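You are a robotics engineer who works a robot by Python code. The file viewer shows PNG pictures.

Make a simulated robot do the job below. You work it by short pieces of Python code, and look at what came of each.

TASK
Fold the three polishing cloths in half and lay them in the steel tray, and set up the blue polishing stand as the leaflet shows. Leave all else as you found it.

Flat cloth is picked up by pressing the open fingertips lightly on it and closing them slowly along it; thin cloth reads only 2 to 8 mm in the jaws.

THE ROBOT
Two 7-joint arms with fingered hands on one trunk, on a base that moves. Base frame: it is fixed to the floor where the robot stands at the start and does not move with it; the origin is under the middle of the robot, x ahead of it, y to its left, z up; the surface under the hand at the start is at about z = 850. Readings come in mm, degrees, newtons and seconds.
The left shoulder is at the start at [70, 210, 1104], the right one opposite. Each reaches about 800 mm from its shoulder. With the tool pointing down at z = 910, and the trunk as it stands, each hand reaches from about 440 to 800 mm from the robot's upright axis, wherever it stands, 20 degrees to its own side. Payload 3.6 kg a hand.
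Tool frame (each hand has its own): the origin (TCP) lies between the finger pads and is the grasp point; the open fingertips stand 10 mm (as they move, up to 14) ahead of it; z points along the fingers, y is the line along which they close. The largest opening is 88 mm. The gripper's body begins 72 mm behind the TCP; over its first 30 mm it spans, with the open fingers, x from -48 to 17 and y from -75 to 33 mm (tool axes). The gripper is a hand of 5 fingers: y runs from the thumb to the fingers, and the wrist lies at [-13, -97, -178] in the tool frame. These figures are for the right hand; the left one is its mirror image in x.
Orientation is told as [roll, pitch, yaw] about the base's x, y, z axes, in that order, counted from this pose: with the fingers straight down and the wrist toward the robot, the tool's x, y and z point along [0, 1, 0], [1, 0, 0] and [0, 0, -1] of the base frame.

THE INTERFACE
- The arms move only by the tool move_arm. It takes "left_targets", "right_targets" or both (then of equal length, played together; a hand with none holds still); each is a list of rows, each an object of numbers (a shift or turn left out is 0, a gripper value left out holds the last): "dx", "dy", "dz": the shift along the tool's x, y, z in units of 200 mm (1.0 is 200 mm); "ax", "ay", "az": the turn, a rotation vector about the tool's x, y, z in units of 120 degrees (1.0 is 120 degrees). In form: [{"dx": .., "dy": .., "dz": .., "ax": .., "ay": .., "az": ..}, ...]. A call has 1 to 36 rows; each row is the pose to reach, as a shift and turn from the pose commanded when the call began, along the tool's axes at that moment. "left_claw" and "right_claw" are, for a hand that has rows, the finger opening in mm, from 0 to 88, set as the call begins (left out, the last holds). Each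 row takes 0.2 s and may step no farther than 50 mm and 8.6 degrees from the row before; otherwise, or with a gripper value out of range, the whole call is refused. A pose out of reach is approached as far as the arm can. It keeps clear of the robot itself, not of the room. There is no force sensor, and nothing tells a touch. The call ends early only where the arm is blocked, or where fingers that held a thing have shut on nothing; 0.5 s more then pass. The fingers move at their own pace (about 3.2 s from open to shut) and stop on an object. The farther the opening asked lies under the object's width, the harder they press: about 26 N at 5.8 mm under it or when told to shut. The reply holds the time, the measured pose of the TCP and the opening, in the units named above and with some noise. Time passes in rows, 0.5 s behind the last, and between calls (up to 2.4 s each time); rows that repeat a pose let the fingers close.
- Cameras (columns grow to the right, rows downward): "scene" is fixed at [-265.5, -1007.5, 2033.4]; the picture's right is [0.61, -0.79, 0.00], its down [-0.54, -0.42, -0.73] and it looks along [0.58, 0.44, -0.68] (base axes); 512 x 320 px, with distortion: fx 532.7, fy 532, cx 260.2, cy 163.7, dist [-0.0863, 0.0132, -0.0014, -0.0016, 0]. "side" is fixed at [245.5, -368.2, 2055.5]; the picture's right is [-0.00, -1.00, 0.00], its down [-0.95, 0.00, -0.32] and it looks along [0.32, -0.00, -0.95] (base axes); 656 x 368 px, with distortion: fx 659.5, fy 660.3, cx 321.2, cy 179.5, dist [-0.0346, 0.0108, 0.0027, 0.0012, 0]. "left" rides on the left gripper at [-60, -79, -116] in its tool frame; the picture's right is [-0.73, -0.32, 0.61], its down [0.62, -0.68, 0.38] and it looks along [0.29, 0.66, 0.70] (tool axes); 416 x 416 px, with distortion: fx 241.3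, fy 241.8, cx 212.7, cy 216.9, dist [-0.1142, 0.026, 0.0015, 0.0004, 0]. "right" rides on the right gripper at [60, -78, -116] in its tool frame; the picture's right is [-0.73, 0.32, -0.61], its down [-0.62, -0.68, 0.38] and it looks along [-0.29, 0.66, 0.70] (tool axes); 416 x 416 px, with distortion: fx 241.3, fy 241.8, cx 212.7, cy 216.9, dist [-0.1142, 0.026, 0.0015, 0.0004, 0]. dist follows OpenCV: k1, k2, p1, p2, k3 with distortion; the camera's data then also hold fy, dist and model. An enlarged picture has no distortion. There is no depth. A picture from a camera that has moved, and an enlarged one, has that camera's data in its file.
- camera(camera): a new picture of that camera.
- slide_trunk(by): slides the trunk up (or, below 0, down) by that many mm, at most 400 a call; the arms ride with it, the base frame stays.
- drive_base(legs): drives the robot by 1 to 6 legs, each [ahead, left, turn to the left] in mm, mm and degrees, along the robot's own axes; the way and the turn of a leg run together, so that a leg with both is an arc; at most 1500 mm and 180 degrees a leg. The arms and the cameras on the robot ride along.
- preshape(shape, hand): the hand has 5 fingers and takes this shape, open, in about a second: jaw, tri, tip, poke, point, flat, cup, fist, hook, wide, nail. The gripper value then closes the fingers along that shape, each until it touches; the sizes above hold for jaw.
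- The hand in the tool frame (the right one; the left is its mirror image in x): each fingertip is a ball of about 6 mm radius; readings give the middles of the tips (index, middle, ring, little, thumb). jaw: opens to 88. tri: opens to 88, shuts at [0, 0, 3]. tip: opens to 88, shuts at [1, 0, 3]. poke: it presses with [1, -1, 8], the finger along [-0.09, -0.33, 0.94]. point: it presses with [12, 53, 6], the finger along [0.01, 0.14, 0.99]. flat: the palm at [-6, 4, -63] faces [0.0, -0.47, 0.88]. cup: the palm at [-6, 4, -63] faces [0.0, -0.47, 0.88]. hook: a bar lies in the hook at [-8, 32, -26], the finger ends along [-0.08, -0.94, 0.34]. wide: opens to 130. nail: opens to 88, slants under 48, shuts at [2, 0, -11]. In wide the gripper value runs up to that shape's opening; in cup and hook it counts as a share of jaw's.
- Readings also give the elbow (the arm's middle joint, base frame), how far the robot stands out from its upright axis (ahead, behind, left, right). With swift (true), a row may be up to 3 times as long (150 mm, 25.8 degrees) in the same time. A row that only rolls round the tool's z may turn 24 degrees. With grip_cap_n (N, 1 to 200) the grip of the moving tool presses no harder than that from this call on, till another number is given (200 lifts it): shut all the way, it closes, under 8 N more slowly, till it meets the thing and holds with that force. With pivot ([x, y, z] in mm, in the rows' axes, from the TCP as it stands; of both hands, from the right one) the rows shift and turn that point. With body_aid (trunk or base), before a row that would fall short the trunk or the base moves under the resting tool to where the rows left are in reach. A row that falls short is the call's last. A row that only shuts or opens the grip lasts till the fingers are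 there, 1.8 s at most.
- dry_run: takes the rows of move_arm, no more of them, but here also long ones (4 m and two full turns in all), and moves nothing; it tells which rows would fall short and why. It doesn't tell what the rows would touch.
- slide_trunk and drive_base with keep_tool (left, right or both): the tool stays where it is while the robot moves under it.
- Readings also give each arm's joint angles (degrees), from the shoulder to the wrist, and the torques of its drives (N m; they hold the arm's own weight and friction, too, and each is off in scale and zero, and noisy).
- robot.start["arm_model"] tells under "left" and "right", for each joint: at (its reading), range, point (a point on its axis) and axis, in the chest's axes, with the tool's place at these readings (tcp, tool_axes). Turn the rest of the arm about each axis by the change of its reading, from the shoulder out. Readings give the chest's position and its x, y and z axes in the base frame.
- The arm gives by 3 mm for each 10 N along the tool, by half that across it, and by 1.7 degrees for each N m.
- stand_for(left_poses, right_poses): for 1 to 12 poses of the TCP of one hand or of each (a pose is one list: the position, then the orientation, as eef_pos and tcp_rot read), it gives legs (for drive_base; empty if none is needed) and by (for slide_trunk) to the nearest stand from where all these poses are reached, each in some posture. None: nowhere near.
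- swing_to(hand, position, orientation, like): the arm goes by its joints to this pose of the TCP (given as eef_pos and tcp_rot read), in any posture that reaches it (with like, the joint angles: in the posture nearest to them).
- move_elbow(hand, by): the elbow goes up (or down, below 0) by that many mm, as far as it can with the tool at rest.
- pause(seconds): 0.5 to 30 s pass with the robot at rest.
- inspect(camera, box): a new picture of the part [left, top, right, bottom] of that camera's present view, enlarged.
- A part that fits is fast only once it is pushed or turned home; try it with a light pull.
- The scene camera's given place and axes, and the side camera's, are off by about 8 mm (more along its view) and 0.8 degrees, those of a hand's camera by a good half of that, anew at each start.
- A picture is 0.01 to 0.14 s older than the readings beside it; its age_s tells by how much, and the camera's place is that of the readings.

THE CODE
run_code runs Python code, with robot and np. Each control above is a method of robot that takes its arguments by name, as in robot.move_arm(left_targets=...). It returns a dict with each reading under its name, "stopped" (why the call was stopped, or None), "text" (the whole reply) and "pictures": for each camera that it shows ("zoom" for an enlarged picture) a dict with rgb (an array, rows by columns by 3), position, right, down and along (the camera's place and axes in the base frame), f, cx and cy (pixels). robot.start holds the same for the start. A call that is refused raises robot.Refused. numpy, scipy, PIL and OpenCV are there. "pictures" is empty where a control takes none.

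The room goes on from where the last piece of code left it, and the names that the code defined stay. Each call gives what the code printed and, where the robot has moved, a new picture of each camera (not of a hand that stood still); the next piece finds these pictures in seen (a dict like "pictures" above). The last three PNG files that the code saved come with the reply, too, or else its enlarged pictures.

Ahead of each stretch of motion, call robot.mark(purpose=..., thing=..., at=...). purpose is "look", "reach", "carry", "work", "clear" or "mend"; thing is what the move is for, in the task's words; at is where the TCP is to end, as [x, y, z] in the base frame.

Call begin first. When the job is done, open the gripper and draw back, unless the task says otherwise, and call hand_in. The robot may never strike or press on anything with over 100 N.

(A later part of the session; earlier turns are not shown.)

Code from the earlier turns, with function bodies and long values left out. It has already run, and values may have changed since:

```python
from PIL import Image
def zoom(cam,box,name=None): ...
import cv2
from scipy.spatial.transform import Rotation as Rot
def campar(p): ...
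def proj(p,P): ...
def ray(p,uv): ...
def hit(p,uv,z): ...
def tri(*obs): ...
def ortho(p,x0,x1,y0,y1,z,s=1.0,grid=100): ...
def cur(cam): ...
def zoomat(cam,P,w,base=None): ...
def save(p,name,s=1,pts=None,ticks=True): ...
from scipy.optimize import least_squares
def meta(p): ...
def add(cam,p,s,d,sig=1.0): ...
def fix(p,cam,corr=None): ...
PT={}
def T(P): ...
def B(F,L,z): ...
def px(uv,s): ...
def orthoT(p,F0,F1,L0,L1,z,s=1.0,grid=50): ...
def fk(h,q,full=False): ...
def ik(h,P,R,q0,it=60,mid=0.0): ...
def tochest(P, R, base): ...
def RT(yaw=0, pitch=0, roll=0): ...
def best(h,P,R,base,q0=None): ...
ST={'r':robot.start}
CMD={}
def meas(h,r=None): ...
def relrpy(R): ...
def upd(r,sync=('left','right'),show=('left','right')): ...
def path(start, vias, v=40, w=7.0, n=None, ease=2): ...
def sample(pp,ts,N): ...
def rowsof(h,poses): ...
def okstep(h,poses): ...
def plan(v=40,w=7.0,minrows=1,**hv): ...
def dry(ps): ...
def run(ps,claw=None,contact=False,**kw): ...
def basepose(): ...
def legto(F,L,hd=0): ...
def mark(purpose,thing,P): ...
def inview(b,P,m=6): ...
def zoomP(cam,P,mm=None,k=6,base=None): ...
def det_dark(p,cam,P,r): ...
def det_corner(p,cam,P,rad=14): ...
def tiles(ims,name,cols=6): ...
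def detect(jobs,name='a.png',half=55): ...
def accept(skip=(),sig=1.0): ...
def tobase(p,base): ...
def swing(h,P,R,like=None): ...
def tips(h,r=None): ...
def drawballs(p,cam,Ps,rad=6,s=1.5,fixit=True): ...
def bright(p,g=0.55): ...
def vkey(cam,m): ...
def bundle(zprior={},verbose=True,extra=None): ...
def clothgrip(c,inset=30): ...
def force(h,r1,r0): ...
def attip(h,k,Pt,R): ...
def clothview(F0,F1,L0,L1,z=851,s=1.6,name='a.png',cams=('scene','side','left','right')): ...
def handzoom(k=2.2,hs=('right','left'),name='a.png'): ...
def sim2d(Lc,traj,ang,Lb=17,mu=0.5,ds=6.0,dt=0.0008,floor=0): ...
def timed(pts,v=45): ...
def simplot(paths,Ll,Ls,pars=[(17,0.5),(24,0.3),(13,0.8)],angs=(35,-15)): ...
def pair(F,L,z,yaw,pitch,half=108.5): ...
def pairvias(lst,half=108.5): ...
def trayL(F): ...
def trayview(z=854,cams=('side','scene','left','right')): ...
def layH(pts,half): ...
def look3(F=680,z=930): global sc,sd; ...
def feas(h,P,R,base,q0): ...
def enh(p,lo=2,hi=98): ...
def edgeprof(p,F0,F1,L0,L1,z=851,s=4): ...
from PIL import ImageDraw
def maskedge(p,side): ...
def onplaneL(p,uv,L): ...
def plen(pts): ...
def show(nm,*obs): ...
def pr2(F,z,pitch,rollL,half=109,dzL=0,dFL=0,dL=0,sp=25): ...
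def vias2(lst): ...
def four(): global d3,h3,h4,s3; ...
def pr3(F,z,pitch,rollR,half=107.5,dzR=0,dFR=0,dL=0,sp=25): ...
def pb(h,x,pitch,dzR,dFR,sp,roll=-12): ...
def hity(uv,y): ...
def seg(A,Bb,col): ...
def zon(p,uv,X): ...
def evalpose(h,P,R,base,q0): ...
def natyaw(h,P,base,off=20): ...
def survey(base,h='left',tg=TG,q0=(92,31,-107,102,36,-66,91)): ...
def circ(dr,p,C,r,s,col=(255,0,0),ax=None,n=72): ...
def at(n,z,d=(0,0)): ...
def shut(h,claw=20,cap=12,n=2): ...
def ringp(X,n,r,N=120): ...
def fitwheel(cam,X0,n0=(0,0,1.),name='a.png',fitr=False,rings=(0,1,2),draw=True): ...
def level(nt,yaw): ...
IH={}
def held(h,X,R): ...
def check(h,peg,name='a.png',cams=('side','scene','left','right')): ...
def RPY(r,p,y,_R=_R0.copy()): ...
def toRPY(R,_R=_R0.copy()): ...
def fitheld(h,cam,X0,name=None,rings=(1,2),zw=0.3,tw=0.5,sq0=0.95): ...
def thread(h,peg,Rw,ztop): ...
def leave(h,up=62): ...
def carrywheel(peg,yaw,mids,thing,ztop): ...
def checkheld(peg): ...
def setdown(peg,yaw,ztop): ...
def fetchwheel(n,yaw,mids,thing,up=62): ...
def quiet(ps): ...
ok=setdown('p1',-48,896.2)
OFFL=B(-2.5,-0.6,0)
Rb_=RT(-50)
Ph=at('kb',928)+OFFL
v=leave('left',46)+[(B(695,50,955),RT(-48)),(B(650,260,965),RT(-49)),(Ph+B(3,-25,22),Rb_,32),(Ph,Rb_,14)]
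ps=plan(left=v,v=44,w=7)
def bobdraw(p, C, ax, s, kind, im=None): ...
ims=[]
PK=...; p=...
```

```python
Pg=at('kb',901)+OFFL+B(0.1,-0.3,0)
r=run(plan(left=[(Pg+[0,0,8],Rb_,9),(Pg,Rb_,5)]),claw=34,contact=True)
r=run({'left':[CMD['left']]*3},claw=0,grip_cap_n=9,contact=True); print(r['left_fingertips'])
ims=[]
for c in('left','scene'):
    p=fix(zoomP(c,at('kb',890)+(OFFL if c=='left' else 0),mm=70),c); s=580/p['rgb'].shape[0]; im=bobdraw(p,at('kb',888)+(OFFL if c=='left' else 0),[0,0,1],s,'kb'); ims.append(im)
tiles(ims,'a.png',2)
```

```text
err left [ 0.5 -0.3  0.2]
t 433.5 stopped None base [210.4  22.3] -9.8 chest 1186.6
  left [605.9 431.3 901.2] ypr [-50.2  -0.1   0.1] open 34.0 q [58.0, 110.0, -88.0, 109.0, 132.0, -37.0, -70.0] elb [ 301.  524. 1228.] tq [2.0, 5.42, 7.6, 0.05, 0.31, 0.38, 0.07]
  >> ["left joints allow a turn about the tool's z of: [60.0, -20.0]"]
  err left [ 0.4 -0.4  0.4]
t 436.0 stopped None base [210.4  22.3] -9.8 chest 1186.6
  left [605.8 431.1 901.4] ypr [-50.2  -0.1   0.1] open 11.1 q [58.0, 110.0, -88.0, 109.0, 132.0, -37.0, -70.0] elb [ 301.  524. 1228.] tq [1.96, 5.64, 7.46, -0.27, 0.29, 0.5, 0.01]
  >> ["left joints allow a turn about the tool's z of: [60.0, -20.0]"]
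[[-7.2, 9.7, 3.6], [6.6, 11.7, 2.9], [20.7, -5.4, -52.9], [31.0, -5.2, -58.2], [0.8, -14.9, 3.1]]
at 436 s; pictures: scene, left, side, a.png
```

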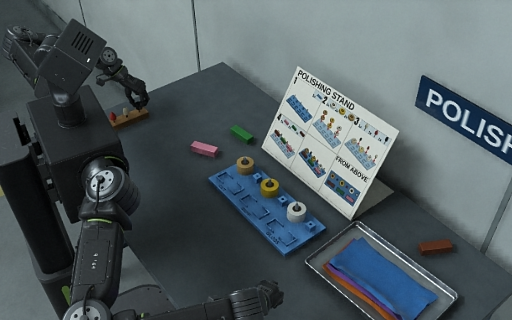

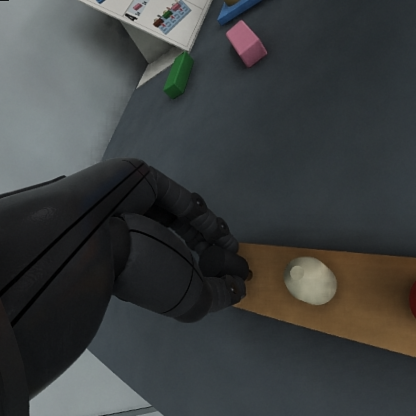

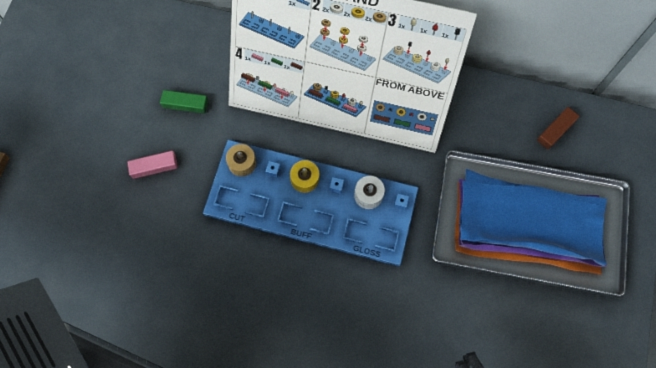

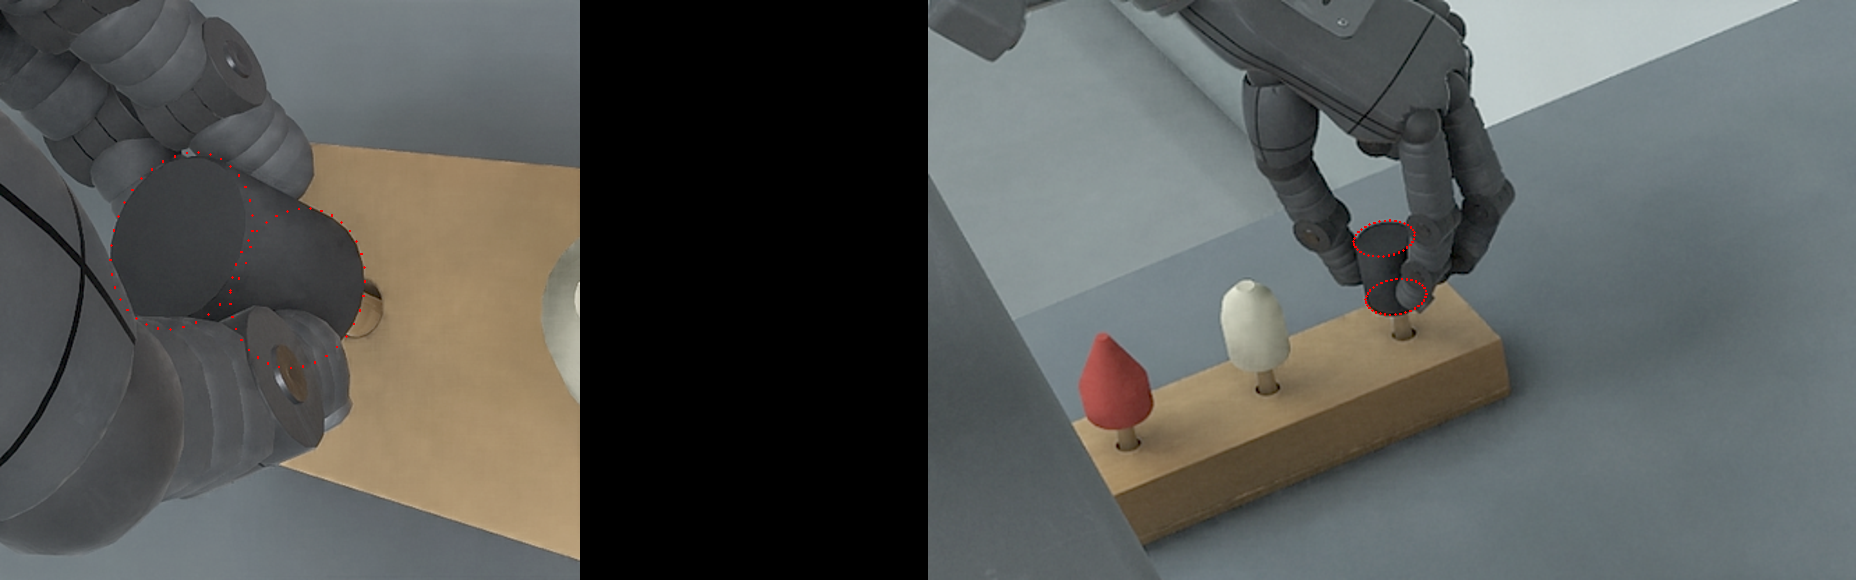

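```python
mark('carry','black polishing bob',at('h1',913))
Pc,Rc=CMD['left']
r=run(plan(left=[(Pc+[0,0,24],Rc,8),(Pc+[0,0,52],Rc,16)]),contact=True)
P,R=meas('left'); ims=[]
for c in('left','scene'):
    C=P+R@np.array([0,0,13.])-(OFFL if c!='left' else 0)
    p=fix(zoomP(c,C-[0,0,10],mm=80),c); s=700/p['rgb'].shape[0]; im=bobdraw(p,C,[0,0,1],s,'kb'); circ(ImageDraw.Draw(im),p,C-[0,0,35],3,s,(0,255,0),n=16); ims.append(im)
tiles(ims,'a.png',2)
```

```text
err left [ 0.2 -0.6 -0.1]
t 437.7 stopped None base [210.4  22.3] -9.8 chest 1186.6
  left [605.6 431.  952.9] ypr [-50.2  -0.2   0.1] open 10.4 q [58.0, 114.0, -80.0, 112.0, 130.0, -44.0, -64.0] elb [ 282.  520. 1243.] tq [1.98, 5.86, 8.26, -0.38, 0.45, 0.35, 0.09]
  >> ["left joints allow a turn about the tool's z of: [50.0, -30.0]"]
at 438 s; pictures: scene, left, side
```

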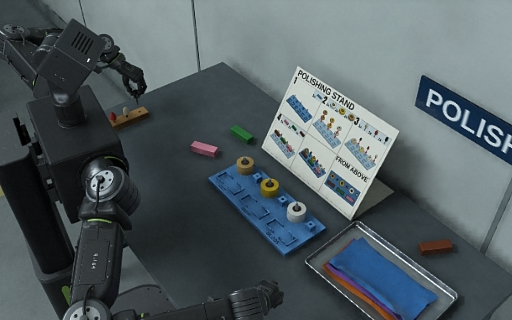

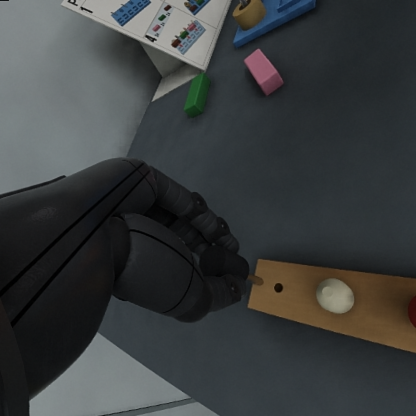

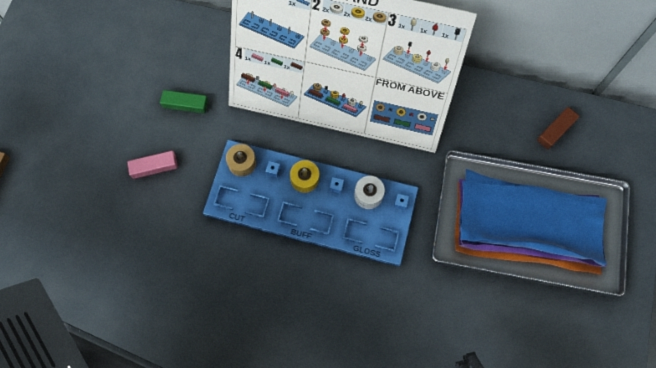

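```python
tiles(ims,'d.png',2)
```

```text
at 438 s; pictures: none, as the robot has not moved
```

```python
def sq(im,n=None):
    w,h=im.size; n=n or min(w,h); return im.crop(((w-n)//2,(h-n)//2,(w+n)//2,(h+n)//2))
tiles([sq(i) for i in ims],'a.png',2)
```

```text
at 438 s; pictures: a.png
```

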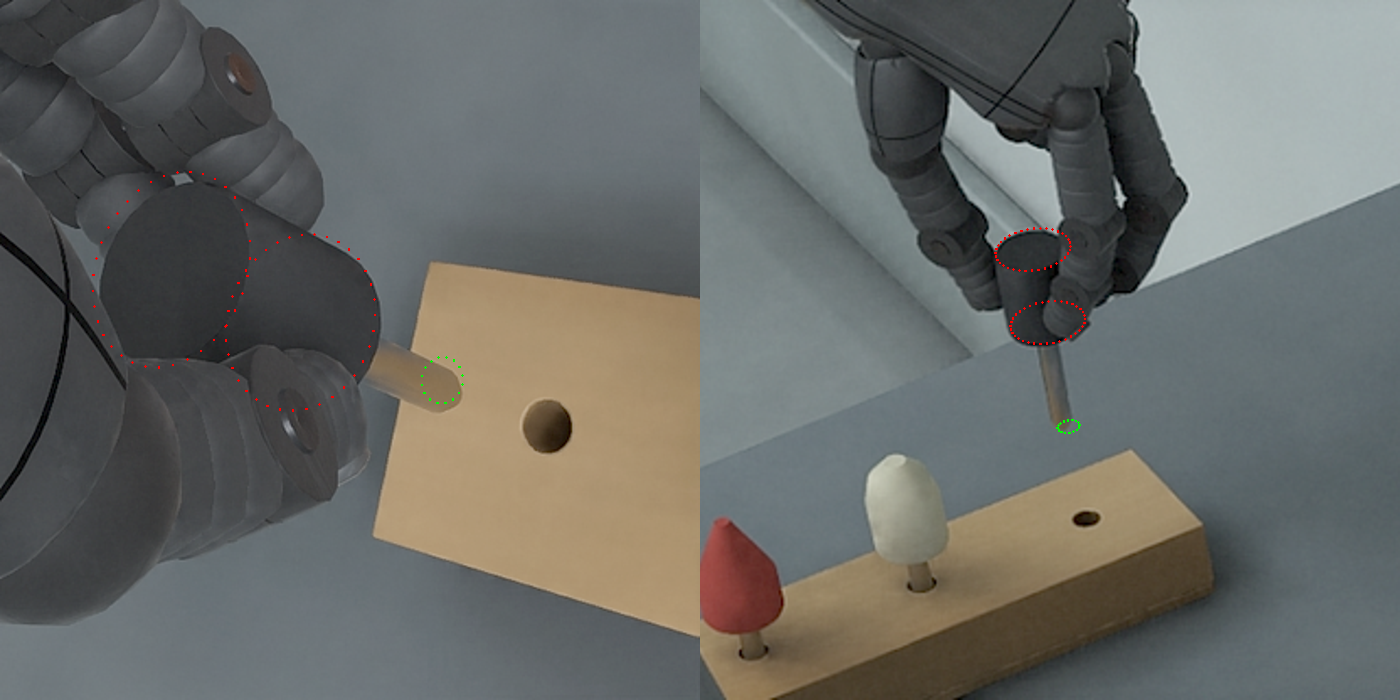

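```python
def bobhover(hole,yaw,mids,Et=np.array([0.,-1.0,48.])):
    Rw=RT(yaw); Ph=at(hole,891)+B(-1.2,1.4,0)-Rw@Et
    d=mids[-1][0]-Ph; d[2]=0; d/=np.linalg.norm(d)
    v=mids+[(Ph+d*14+[0,0,24],Rw,30),(Ph,Rw,11)]
    ps=plan(left=v,v=42,w=7); q=quiet(ps); print(q,len(ps['left']))
    if q[0]: return run(ps)
BP={}
def boblook(hole,E,ax=(0,0,1.),name='a.png',cams=('left','side','scene','right'),mm=44,n=640,draw=True,L=30,up=9):
    # E: end of the shank in the map frame; pictures are centred between the hole and the shank
    ims=[]; ax=np.array(ax,float)
    for c in cams:
        C=PT[hole]+[0,0,up]; p=fix(zoomP(c,C,mm=mm),c); u=proj(p,C); sc=p['f']/((C-p['position'])@p['along']); s=n/(mm*sc)
        M=np.array([[s,0,n/2-s*u[0]],[0,s,n/2-s*u[1]]])
        a=cv2.warpAffine(p['rgb'],M,(n,n),flags=cv2.INTER_CUBIC)
        q=dict(p); q['rgb']=a; q['f']=p['f']*s; q['cx']=p['cx']*s+M[0,2]; q['cy']=p['cy']*s+M[1,2]
        if 'fy' in q: q['fy']=p['fy']*s
        BP[c]=q
        g=a.astype(np.float32); lo,hi=np.percentile(g,0.5),np.percentile(g,99.7); g=(np.clip((g-lo)/(hi-lo),0,1)**0.75*255).astype(np.uint8)
        im=Image.fromarray(g); dr=ImageDraw.Draw(im)
        if draw:
            circ(dr,q,PT[hole],3.65,1,(255,255,0),n=16); circ(dr,q,E,3,1,(255,0,0),ax=ax,n=14)
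            v=E-q['position']; w=np.cross(v,ax); w/=np.linalg.norm(w)
            for t in np.arange(0,L,2.):
                for sg in(-3,3):
                    x,y=proj(q,E+ax*t+sg*w); dr.ellipse([x-.8,y-.8,x+.8,y+.8],fill=(255,0,0))
        dr.text((3,3),c,fill='yellow'); ims.append(im)
    tiles(ims,name,2)
r=bobhover('h1',-50,[(B(612,410,975),RT(-50),24),(B(655,230,988),RT(-52)),(B(692,10,985),RT(-51))])
if r:
    P,R=meas('left'); boblook('h1',P+R@np.array([0,-1.0,48])+B(1.2,-1.4,0))
```

```text
(True, 'every row is in reach') 19
  err left [-3.1 -0.8  1.2]
t 442.6 stopped None base [210.4  22.3] -9.8 chest 1186.9
  left [ 714.4 -110.3  940.2] ypr [-50.5   0.1  -0.1] open 10.4 q [69.0, 22.0, -77.0, 100.0, 51.0, -67.0, 36.0] elb [ 602.  260. 1088.] tq [9.95, -2.42, 8.2, 1.49, -0.34, 0.59, 0.07]
  >> ["left joints allow a turn about the tool's z of: [90.0, -100.0]"]
at 443 s; pictures: scene, left, side, a.png
```

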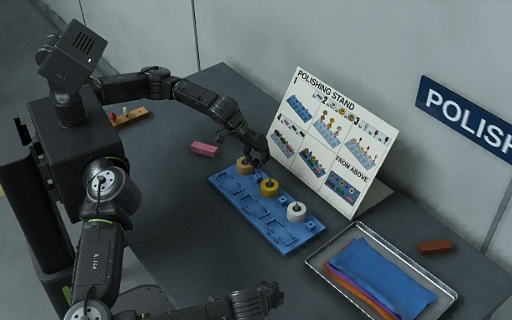

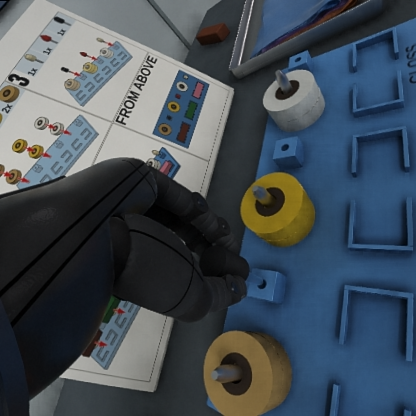

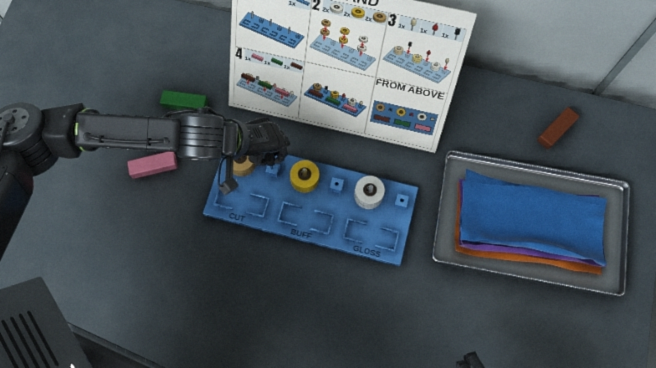

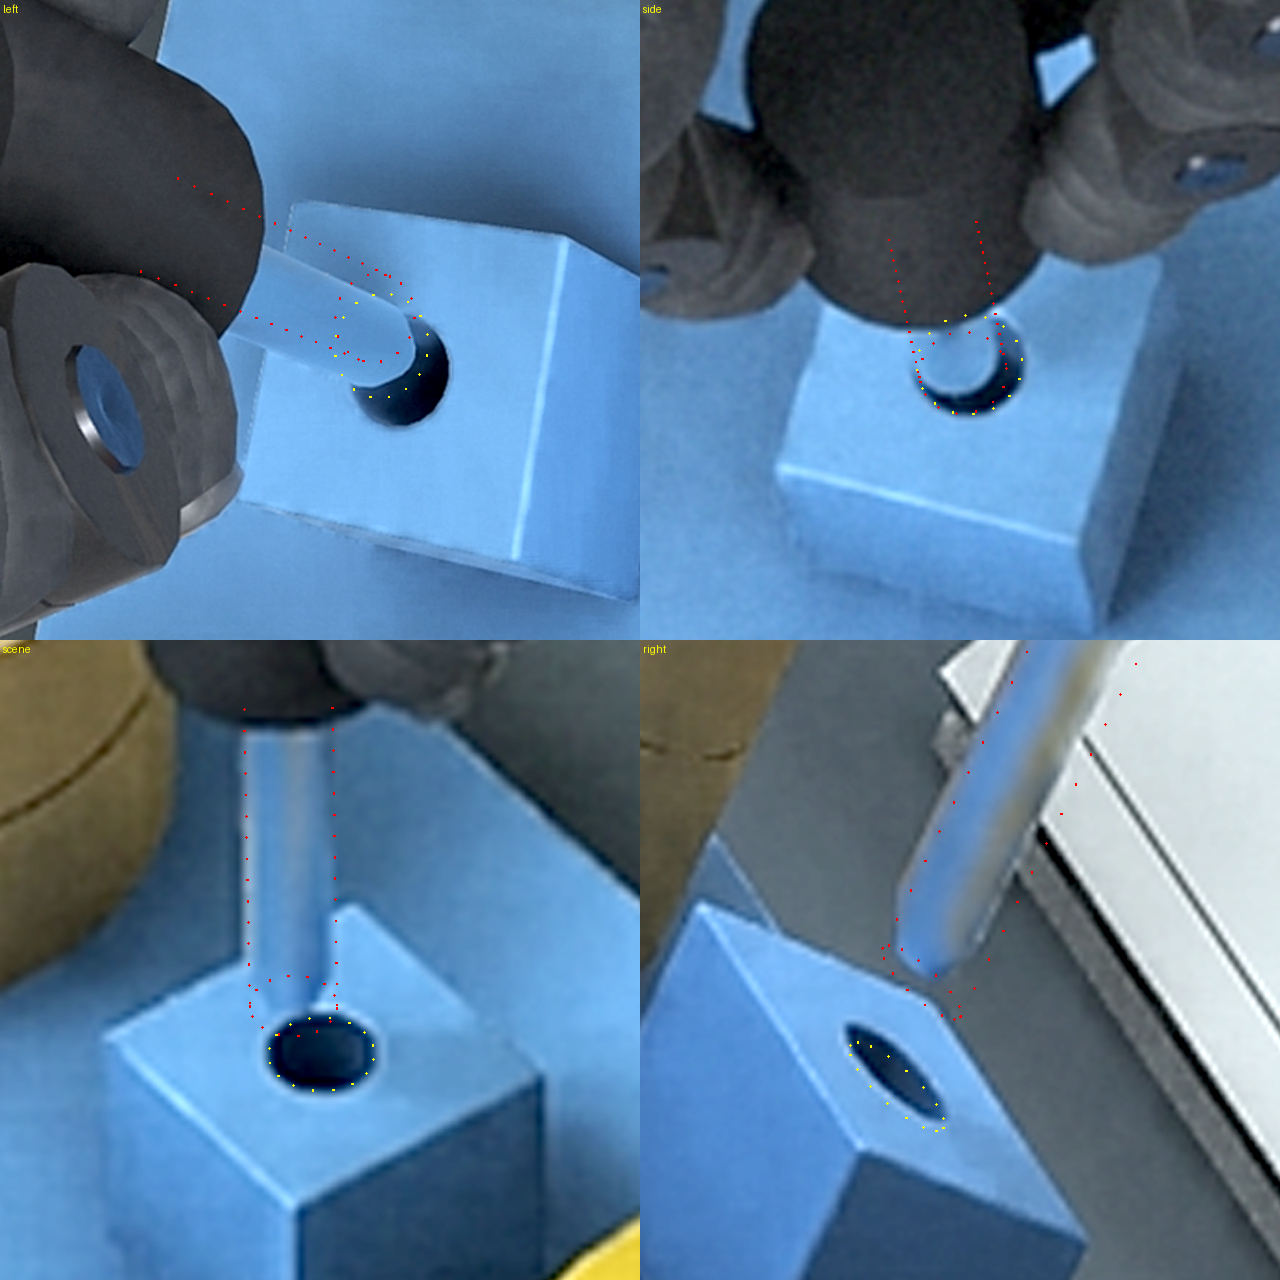

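```python
def bobsolve(hole,E0,D):
    # D: cam -> dict(hole=uv, edges=[uv,...] on the shank's outline, end=uv)
    def res(x):
        E=x[:3]; ax=np.r_[x[3:5],1.]; ax/=np.linalg.norm(ax); r=[]
        for c,d in D.items():
            q=BP[c]; sh=proj(q,PT[hole])-np.array(d['hole'],float); sc=q['f']/((E-q['position'])@q['along'])
            for u in d.get('edges',[]):
                cc,v=ray(q,np.array(u,float)+sh); w=np.cross(v,ax); w/=np.linalg.norm(w); r.append(abs((E-cc)@w)-3.0)
            if 'end' in d: r+=list((proj(q,E+ax*d.get('h',0))-(np.array(d['end'],float)+sh))/sc*0.6)
        return np.r_[r,x[3:5]*3,(E-E0)*0.02]
    s=least_squares(res,np.r_[E0,0,0]); E=s.x[:3]; ax=np.r_[s.x[3:5],1.]; ax/=np.linalg.norm(ax)
    print('end rel. hole',T(E-PT[hole]).round(2).tolist(),'lean (F,L) deg',np.degrees(T(ax)[:2]).round(2).tolist(),'res',s.fun[:-5].round(2).tolist())
    return E,ax
P,R=meas('left'); E0=P+R@np.array([0,-1.0,48])+B(1.2,-1.4,0)
E,ax=bobsolve('h1',E0,{'left':dict(hole=(402,373),edges=[(264,245),(395,306),(232,333),(352,383)]),
 'side':dict(hole=(330,365),end=(317,354),h=3),
 'scene':dict(hole=(322,413),edges=[(243,100),(334,100),(246,310),(330,310)],end=(291,357)),
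 'right':dict(hole=(257,432),edges=[(380,5),(472,22),(260,248),(345,282)],end=(283,321))})
boblook('h1',E,ax)
```

```text
end rel. hole [-3.09, -0.36, 7.42] lean (F,L) deg [0.07, -0.16] res [-0.04, -0.08, -0.13, -0.06, -0.17, 0.06, -0.1, 0.29, -0.09, -0.15, -0.08, 0.04, -0.19, -0.57, -0.13, -0.43, -0.16, -0.12]
at 443 s; pictures: a.png
```

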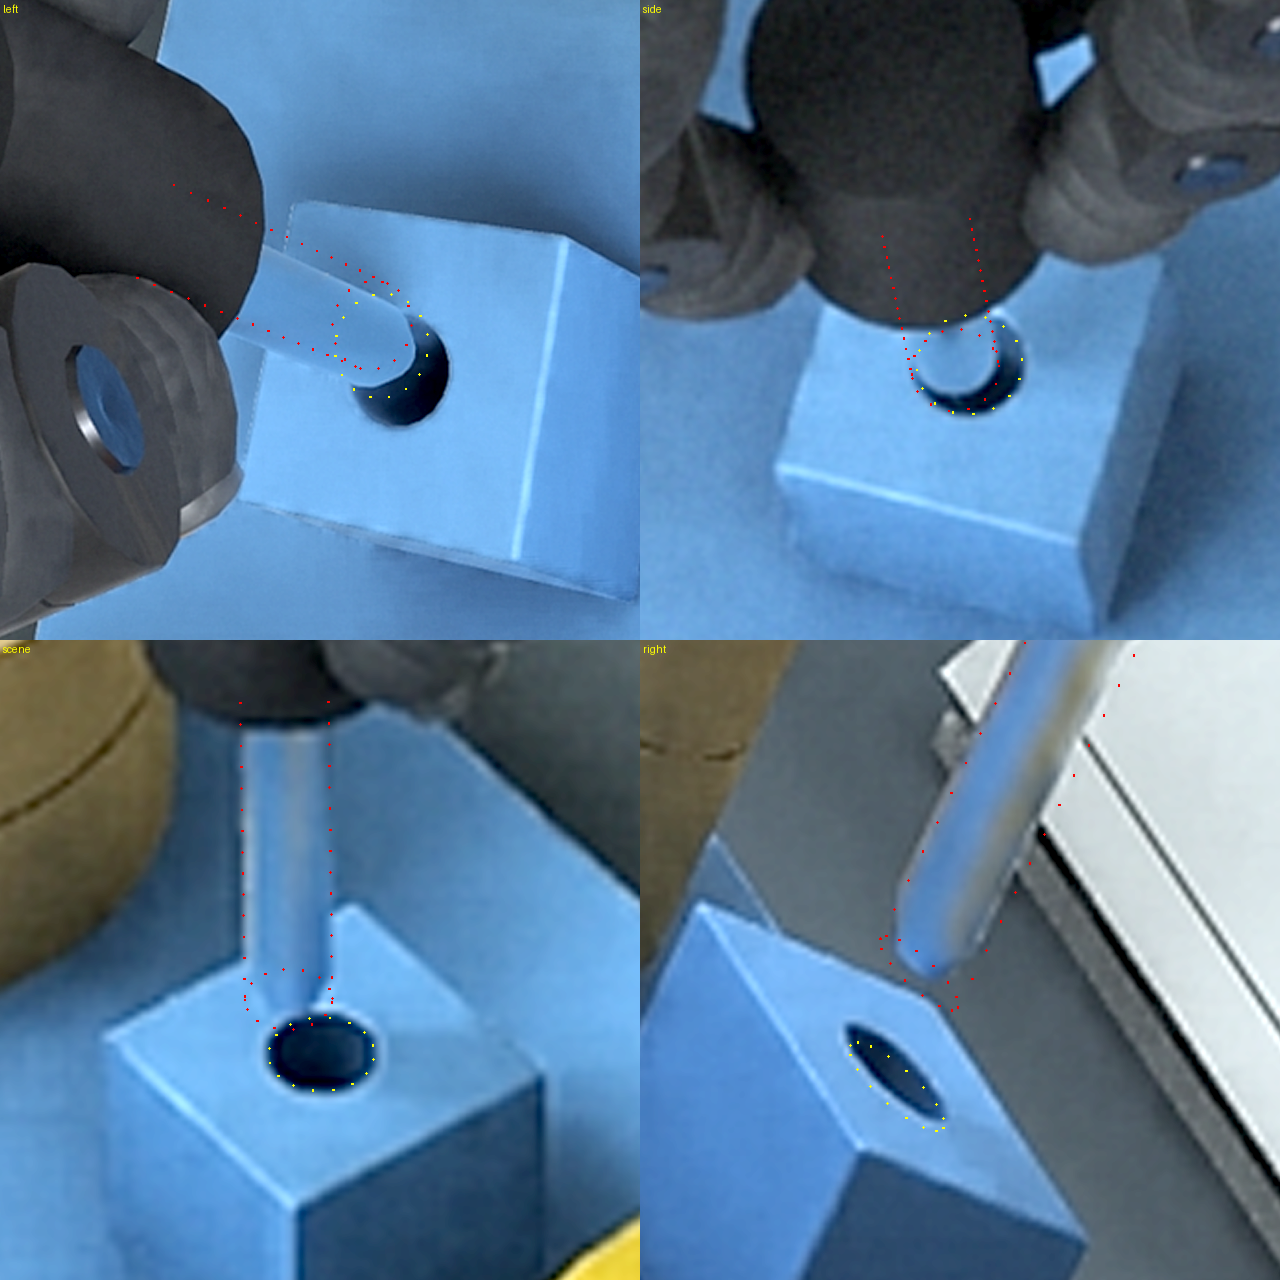

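```python
def bobin(hole,E,depth,ax=None):
    P,R=CMD['left']; Rn=R
    if ax is not None:
        w=np.cross(ax,[0,0,1.]); Rn=Rot.from_rotvec(w).as_matrix()@R
    Et=R.T@(E-P)
    Pz=lambda dz: PT[hole]+[0,0,dz]-Rn@Et
    h0=(E-PT[hole])[2]
    rows=[(Pz(max(h0-2,3.5)),Rn),(Pz(2),Rn)]+[(Pz(z),Rn) for z in np.linspace(-0.5,-depth,int(np.ceil(depth/3.2))+1)]
    r0=ST['r']; r=run({'left':rows},contact=True); print('force',force('left',r,r0).round(1),r['left_fingertips'])
    return Et
Et=bobin('h1',E,8)
P,R=meas('left'); boblook('h1',P+R@Et,n=480,draw=False,up=12)
```

```text
err left [-0.3 -0.4  0.5]
t 444.2 stopped None base [210.4  22.3] -9.8 chest 1186.9
  left [ 717.2 -110.3  925.3] ypr [-50.5  -0.   -0.1] open 10.2 q [68.0, 22.0, -78.0, 98.0, 49.0, -65.0, 36.0] elb [ 600.  259. 1081.] tq [9.82, -2.1, 8.13, 1.53, -0.43, 0.85, 0.05]
  >> ["left joints allow a turn about the tool's z of: [90.0, -110.0]"]
force [-0.1 -0.2  0.2] [[-7.5, 9.1, 3.6], [7.7, 11.1, 3.7], [20.1, -4.5, -55.1], [30.8, -5.4, -58.7], [0.7, -14.9, 3.4]]
at 444 s; pictures: scene, left, side, a.png
```

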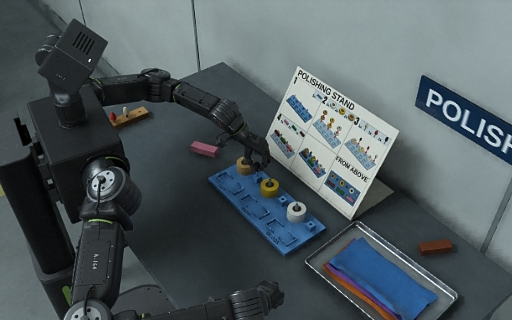

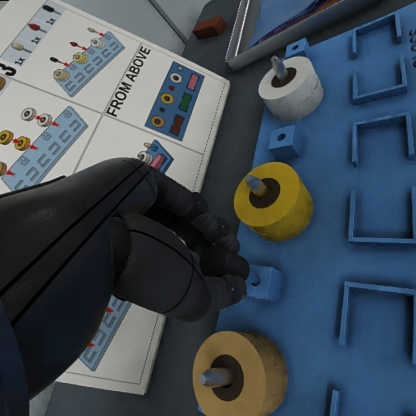

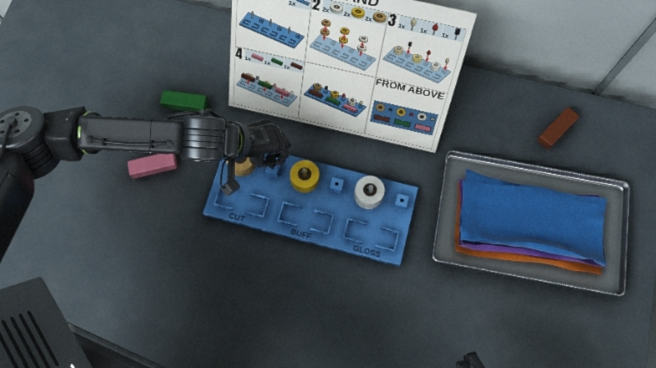

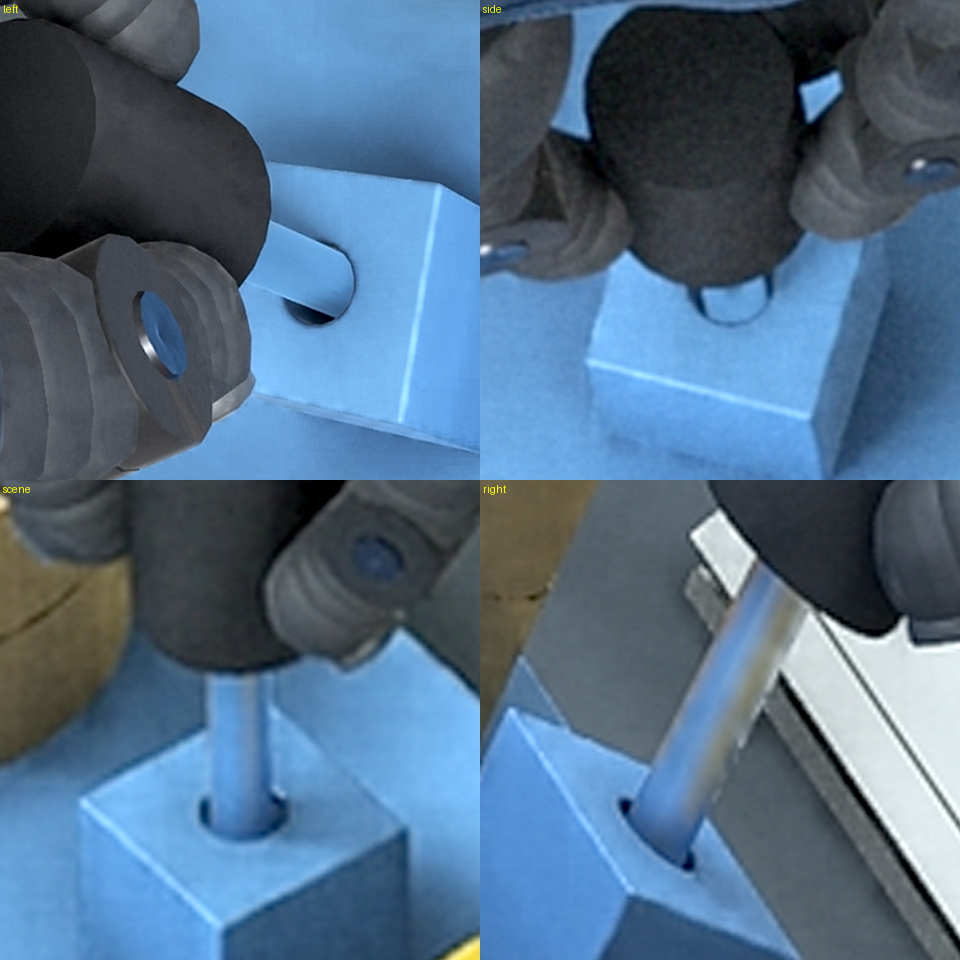

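```python
Pc,Rc=CMD['left']; r0=ST['r']
r=run({'left':[(Pc+B(0.4,0.4,-d),Rc) for d in (4,8,11,13,14)]},contact=True); print('force',force('left',r,r0).round(1),r['left_fingertips'])
P,R=meas('left'); boblook('h1',P+R@Et,n=480,draw=False,up=12)
```

```text
err left [ 0.1 -0.4  1.9]
t 445.3 stopped None base [210.4  22.3] -9.8 chest 1186.3
  left [ 718.  -109.9  912.7] ypr [-50.5   0.1  -0.1] open 10.2 q [68.0, 22.0, -79.0, 98.0, 49.0, -63.0, 36.0] elb [ 599.  260. 1079.] tq [8.92, -1.81, 7.06, 1.22, -0.37, 0.6, 0.01]
  >> ["left joints allow a turn about the tool's z of: [90.0, -110.0]"]
force [ 0.1 -0.2  2.2] [[-7.5, 9.1, 3.6], [7.7, 11.1, 3.7], [20.1, -4.5, -55.1], [30.8, -5.4, -58.7], [0.7, -14.9, 3.4]]
at 445 s; pictures: scene, left, side, a.png
```

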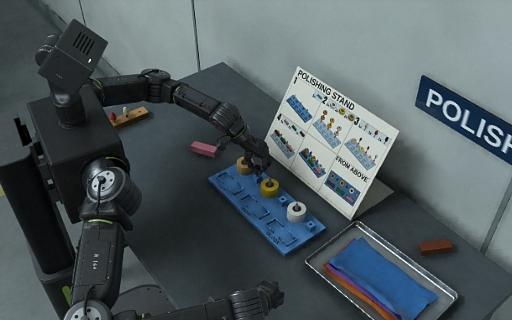

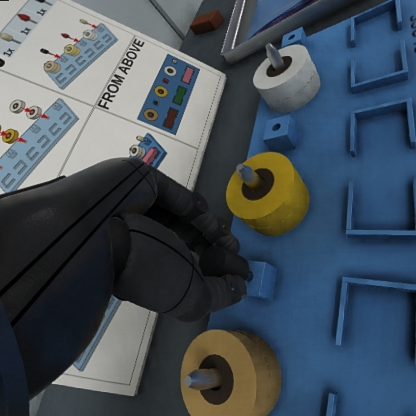

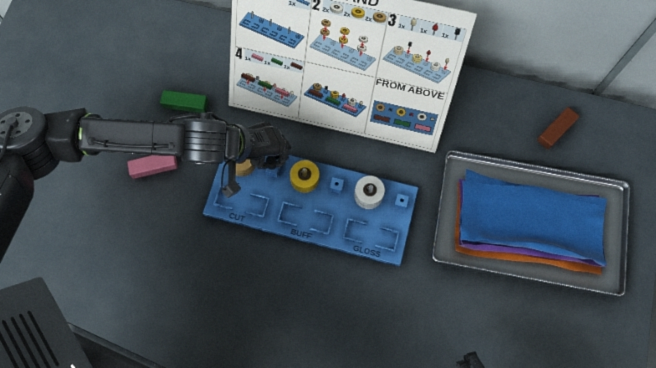

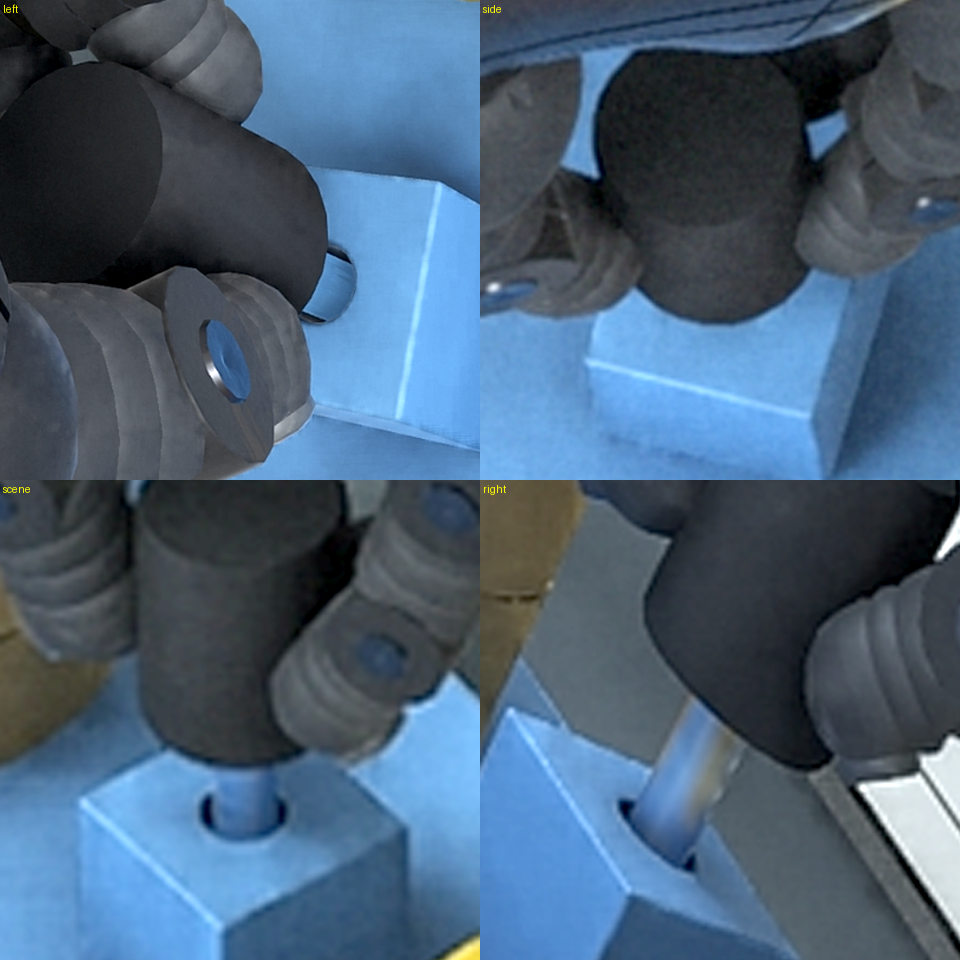

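```python
def bobreach(n,thing,mids,zh,zg,yaw=-50):
    Rb=RT(yaw); Ph=at(n,zh)+OFFL
    P,R=CMD['left']; d=mids[-1][0]-Ph; d[2]=0; d/=np.linalg.norm(d)
    v=[(P+[0,0,2.5],R,0.9),(P+[0,0,36],R,18)]+mids+[(Ph+d*25+[0,0,20],Rb,32),(Ph,Rb,14)]
    ps=plan(left=v,v=44,w=7); q=quiet(ps); print(q,len(ps['left']))
    if not q[0]: return None
    mark('reach',thing,at(n,zg)); r=run(ps,claw=36)
    p=fix(zoomP('left',at(n,895)+OFFL,mm=60),'left'); im=bobdraw(p,at(n,888)+OFFL,[0,0,1],1.8,n); circ(ImageDraw.Draw(im),p,at(n,872.6)+OFFL,4,1.8,(0,255,0),n=20)
    global PK; PK=p
    p2=zoomP('scene',at('h2',890),k=4); tiles([im,save(bright(p2,0.7),None,2.3).crop((150,0,1050,736))],'a.png',2)
    return r
OFFL=B(-2.4,-0.9,0)
r=bobreach('kr','red polishing bob',[(B(690,-10,965),RT(-51)),(B(640,230,968),RT(-52))],932,896)
```

```text
(True, 'every row is in reach') 27
  err left [-1.8 -1.3 -0.1]
t 453.0 stopped None base [210.4  22.3] -9.8 chest 1185.1
  left [503.7 436.  931.9] ypr [-49.7  -0.    0.3] open 35.3 q [72.0, 131.0, -99.0, 123.0, 127.0, -45.0, -72.0] elb [ 187.  495. 1235.] tq [-1.33, 1.98, 6.55, 0.41, 0.34, 0.43, 0.08]
  >> ["left joints allow a turn about the tool's z of: [150.0, -30.0]"]
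at 453 s; pictures: scene, left, side, a.png
```

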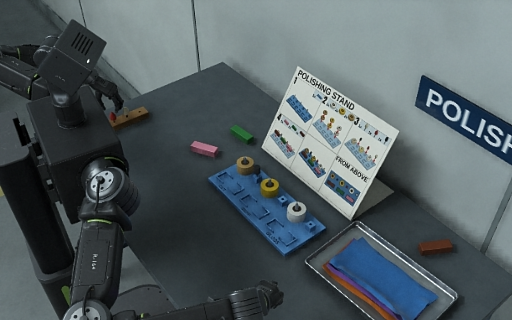

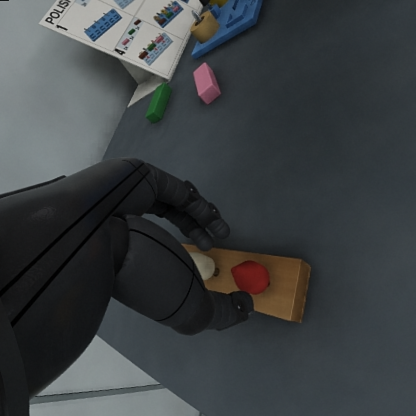

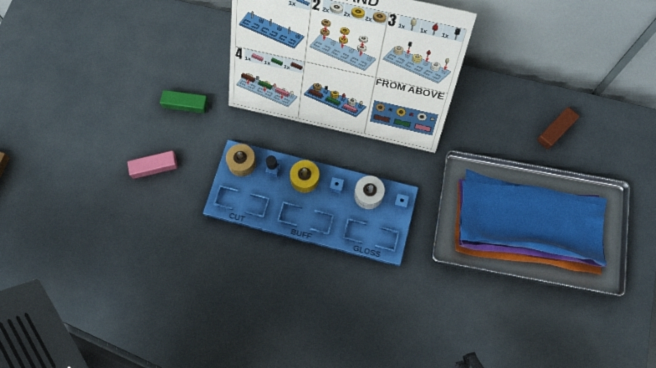

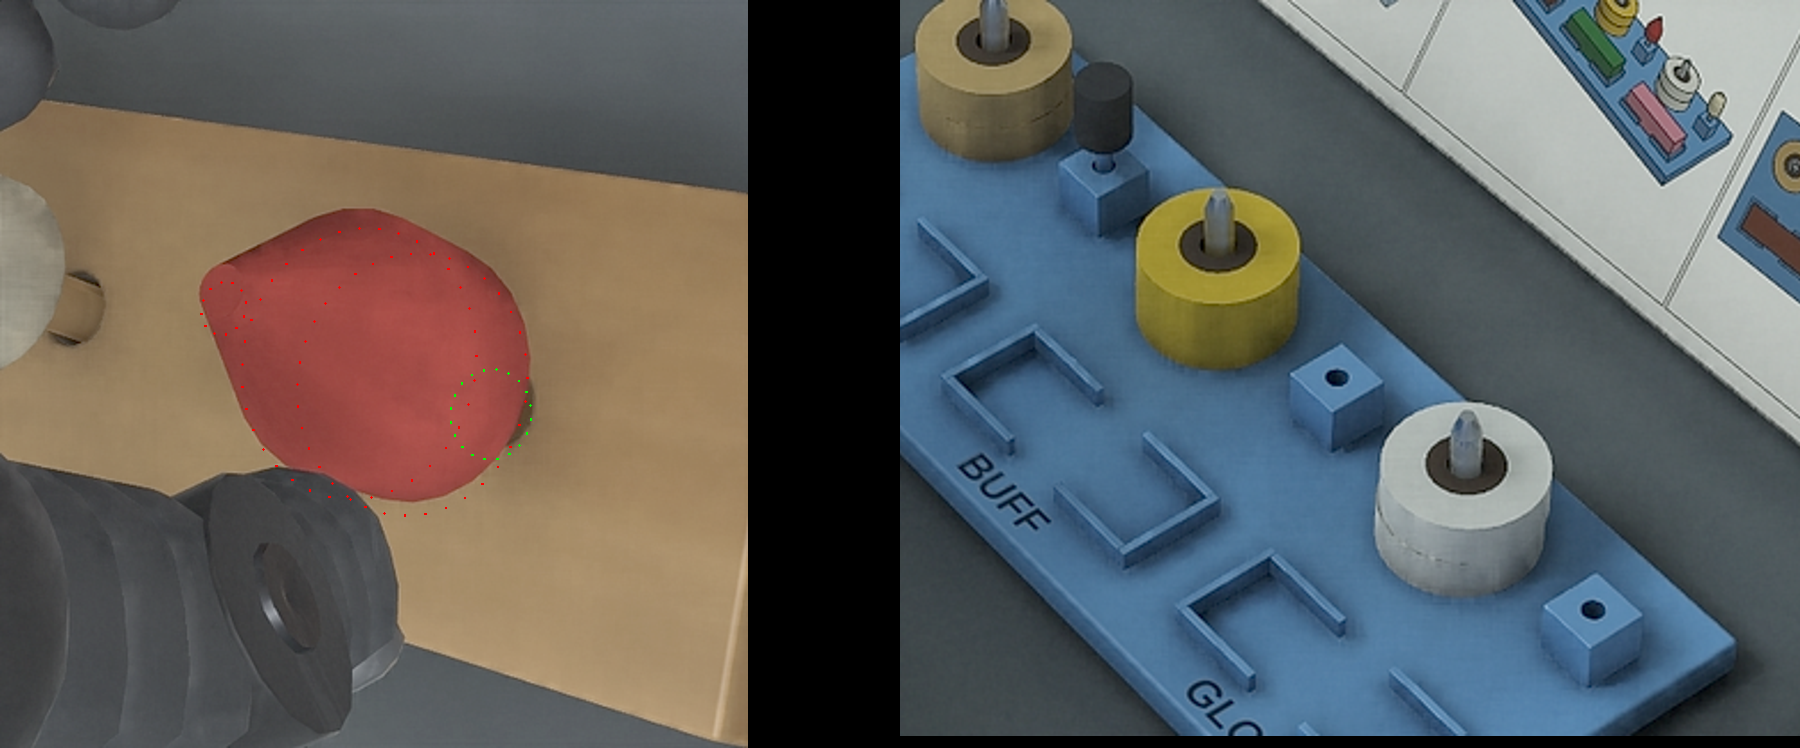

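```python
X=hit(PK,px((222,287),1.8),916.7); print(T(X),T(at('kr',916.7)+OFFL))
def bobgrab(X,zg,yaw=-50):
    Rb=RT(yaw); Pg=X.copy(); Pg[2]=zg
    r=run(plan(left=[(Pg+[0,0,24],Rb,9),(Pg+[0,0,7],Rb,10),(Pg,Rb,5)]),contact=True)
    r=run({'left':[CMD['left']]*2},claw=0,grip_cap_n=9,contact=True); print(r['left_fingertips'],r['left_opening'])
    return r
r=bobgrab(X,895.6)
ims=[]
for c in('left','scene'):
    C=X.copy() if c=='left' else PT['kr'].copy(); C[2]=888
    p=fix(zoomP(c,C,mm=70),c); s=600/p['rgb'].shape[0]; ims.append(sq(bobdraw(p,C,[0,0,1],s,'kr')))
tiles(ims,'a.png',2)
```

```text
[506.1 435.8 916.7] [505.5 437.4 916.7]
  err left [0.1 0.5 0.4]
t 454.5 stopped None base [210.4  22.3] -9.8 chest 1185.1
  left [506.1 436.3 896. ] ypr [-50.2   0.1  -0.2] open 35.3 q [74.0, 127.0, -106.0, 120.0, 126.0, -41.0, -75.0] elb [ 202.  504. 1222.] tq [-0.42, 1.61, 6.62, 0.33, 0.32, 0.41, 0.03]
  >> ["left joints allow a turn about the tool's z of: [160.0, -30.0]"]
  err left [-0.   0.4  0.4]
t 456.5 stopped None base [210.4  22.3] -9.8 chest 1185.1
  left [506.1 436.2 896. ] ypr [-50.2   0.1  -0.2] open 13.7 q [74.0, 127.0, -106.0, 120.0, 126.0, -41.0, -75.0] elb [ 202.  504. 1222.] tq [-0.38, 1.78, 6.97, 0.18, 0.29, 0.31, 0.04]
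  >> ["left joints allow a turn about the tool's z of: [160.0, -30.0]"]
[[-7.6, 12.3, 4.2], [7.1, 13.0, 2.8], [20.9, -6.6, -51.1], [30.9, -6.4, -57.5], [0.4, -15.6, 1.6]] 13.7
at 457 s; pictures: scene, left, side, a.png
```

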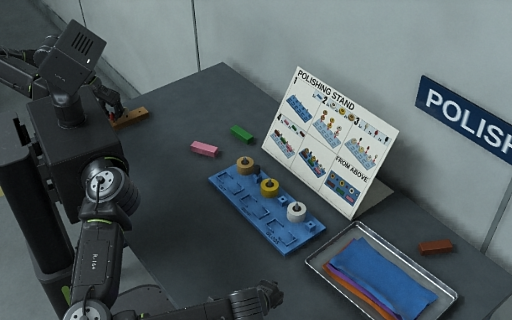

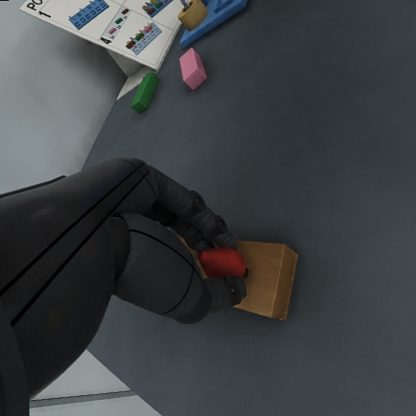

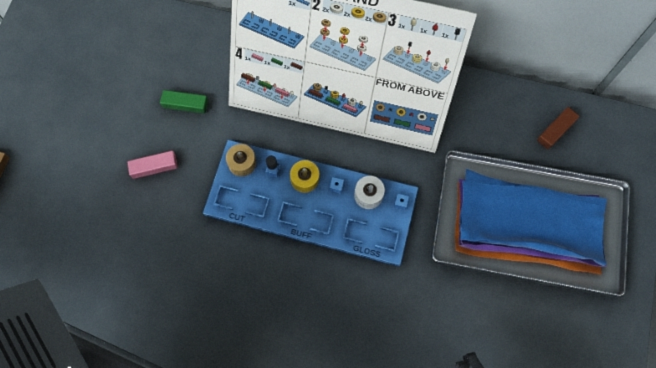

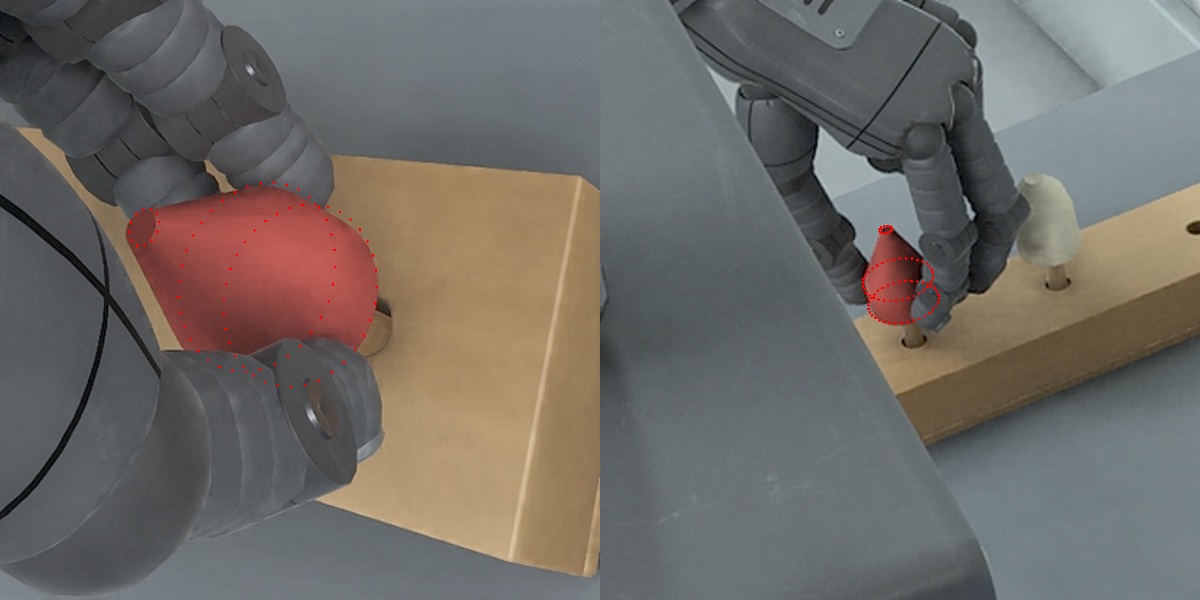

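```python
mark('carry','red polishing bob',at('h2',908))
Pc,Rc=CMD['left']; Etr=np.array([0,-1.0,43.])
r=bobhover('h2',-52,[(Pc+[0,0,24],Rc,8),(Pc+[0,0,52],Rc,18),(B(548,385,978),RT(-52),30),(B(640,190,986),RT(-53)),(B(685,-110,984),RT(-52))],Et=Etr)
if r:
    P,R=meas('left'); E0=P+R@Etr+B(1.2,-1.4,0); print(T(E0-PT['h2'])); boblook('h2',E0)
```

```text
(True, 'every row is in reach') 27
  err left [-0.9 -0.2  1.6]
t 463.2 stopped None base [210.4  22.3] -9.8 chest 1187.4
  left [ 712.9 -235.   935.6] ypr [-52.3   0.2  -0.1] open 13.9 q [75.0, -0.0, -83.0, 75.0, 52.0, -61.0, 36.0] elb [ 601.  139. 1110.] tq [10.77, -2.71, 8.27, 1.42, -0.36, 0.6, 0.07]
  >> ["left joints allow a turn about the tool's z of: [70.0, -60.0]"]
[-0.9 -0.3  7.6]
at 463 s; pictures: scene, left, side, a.png
```

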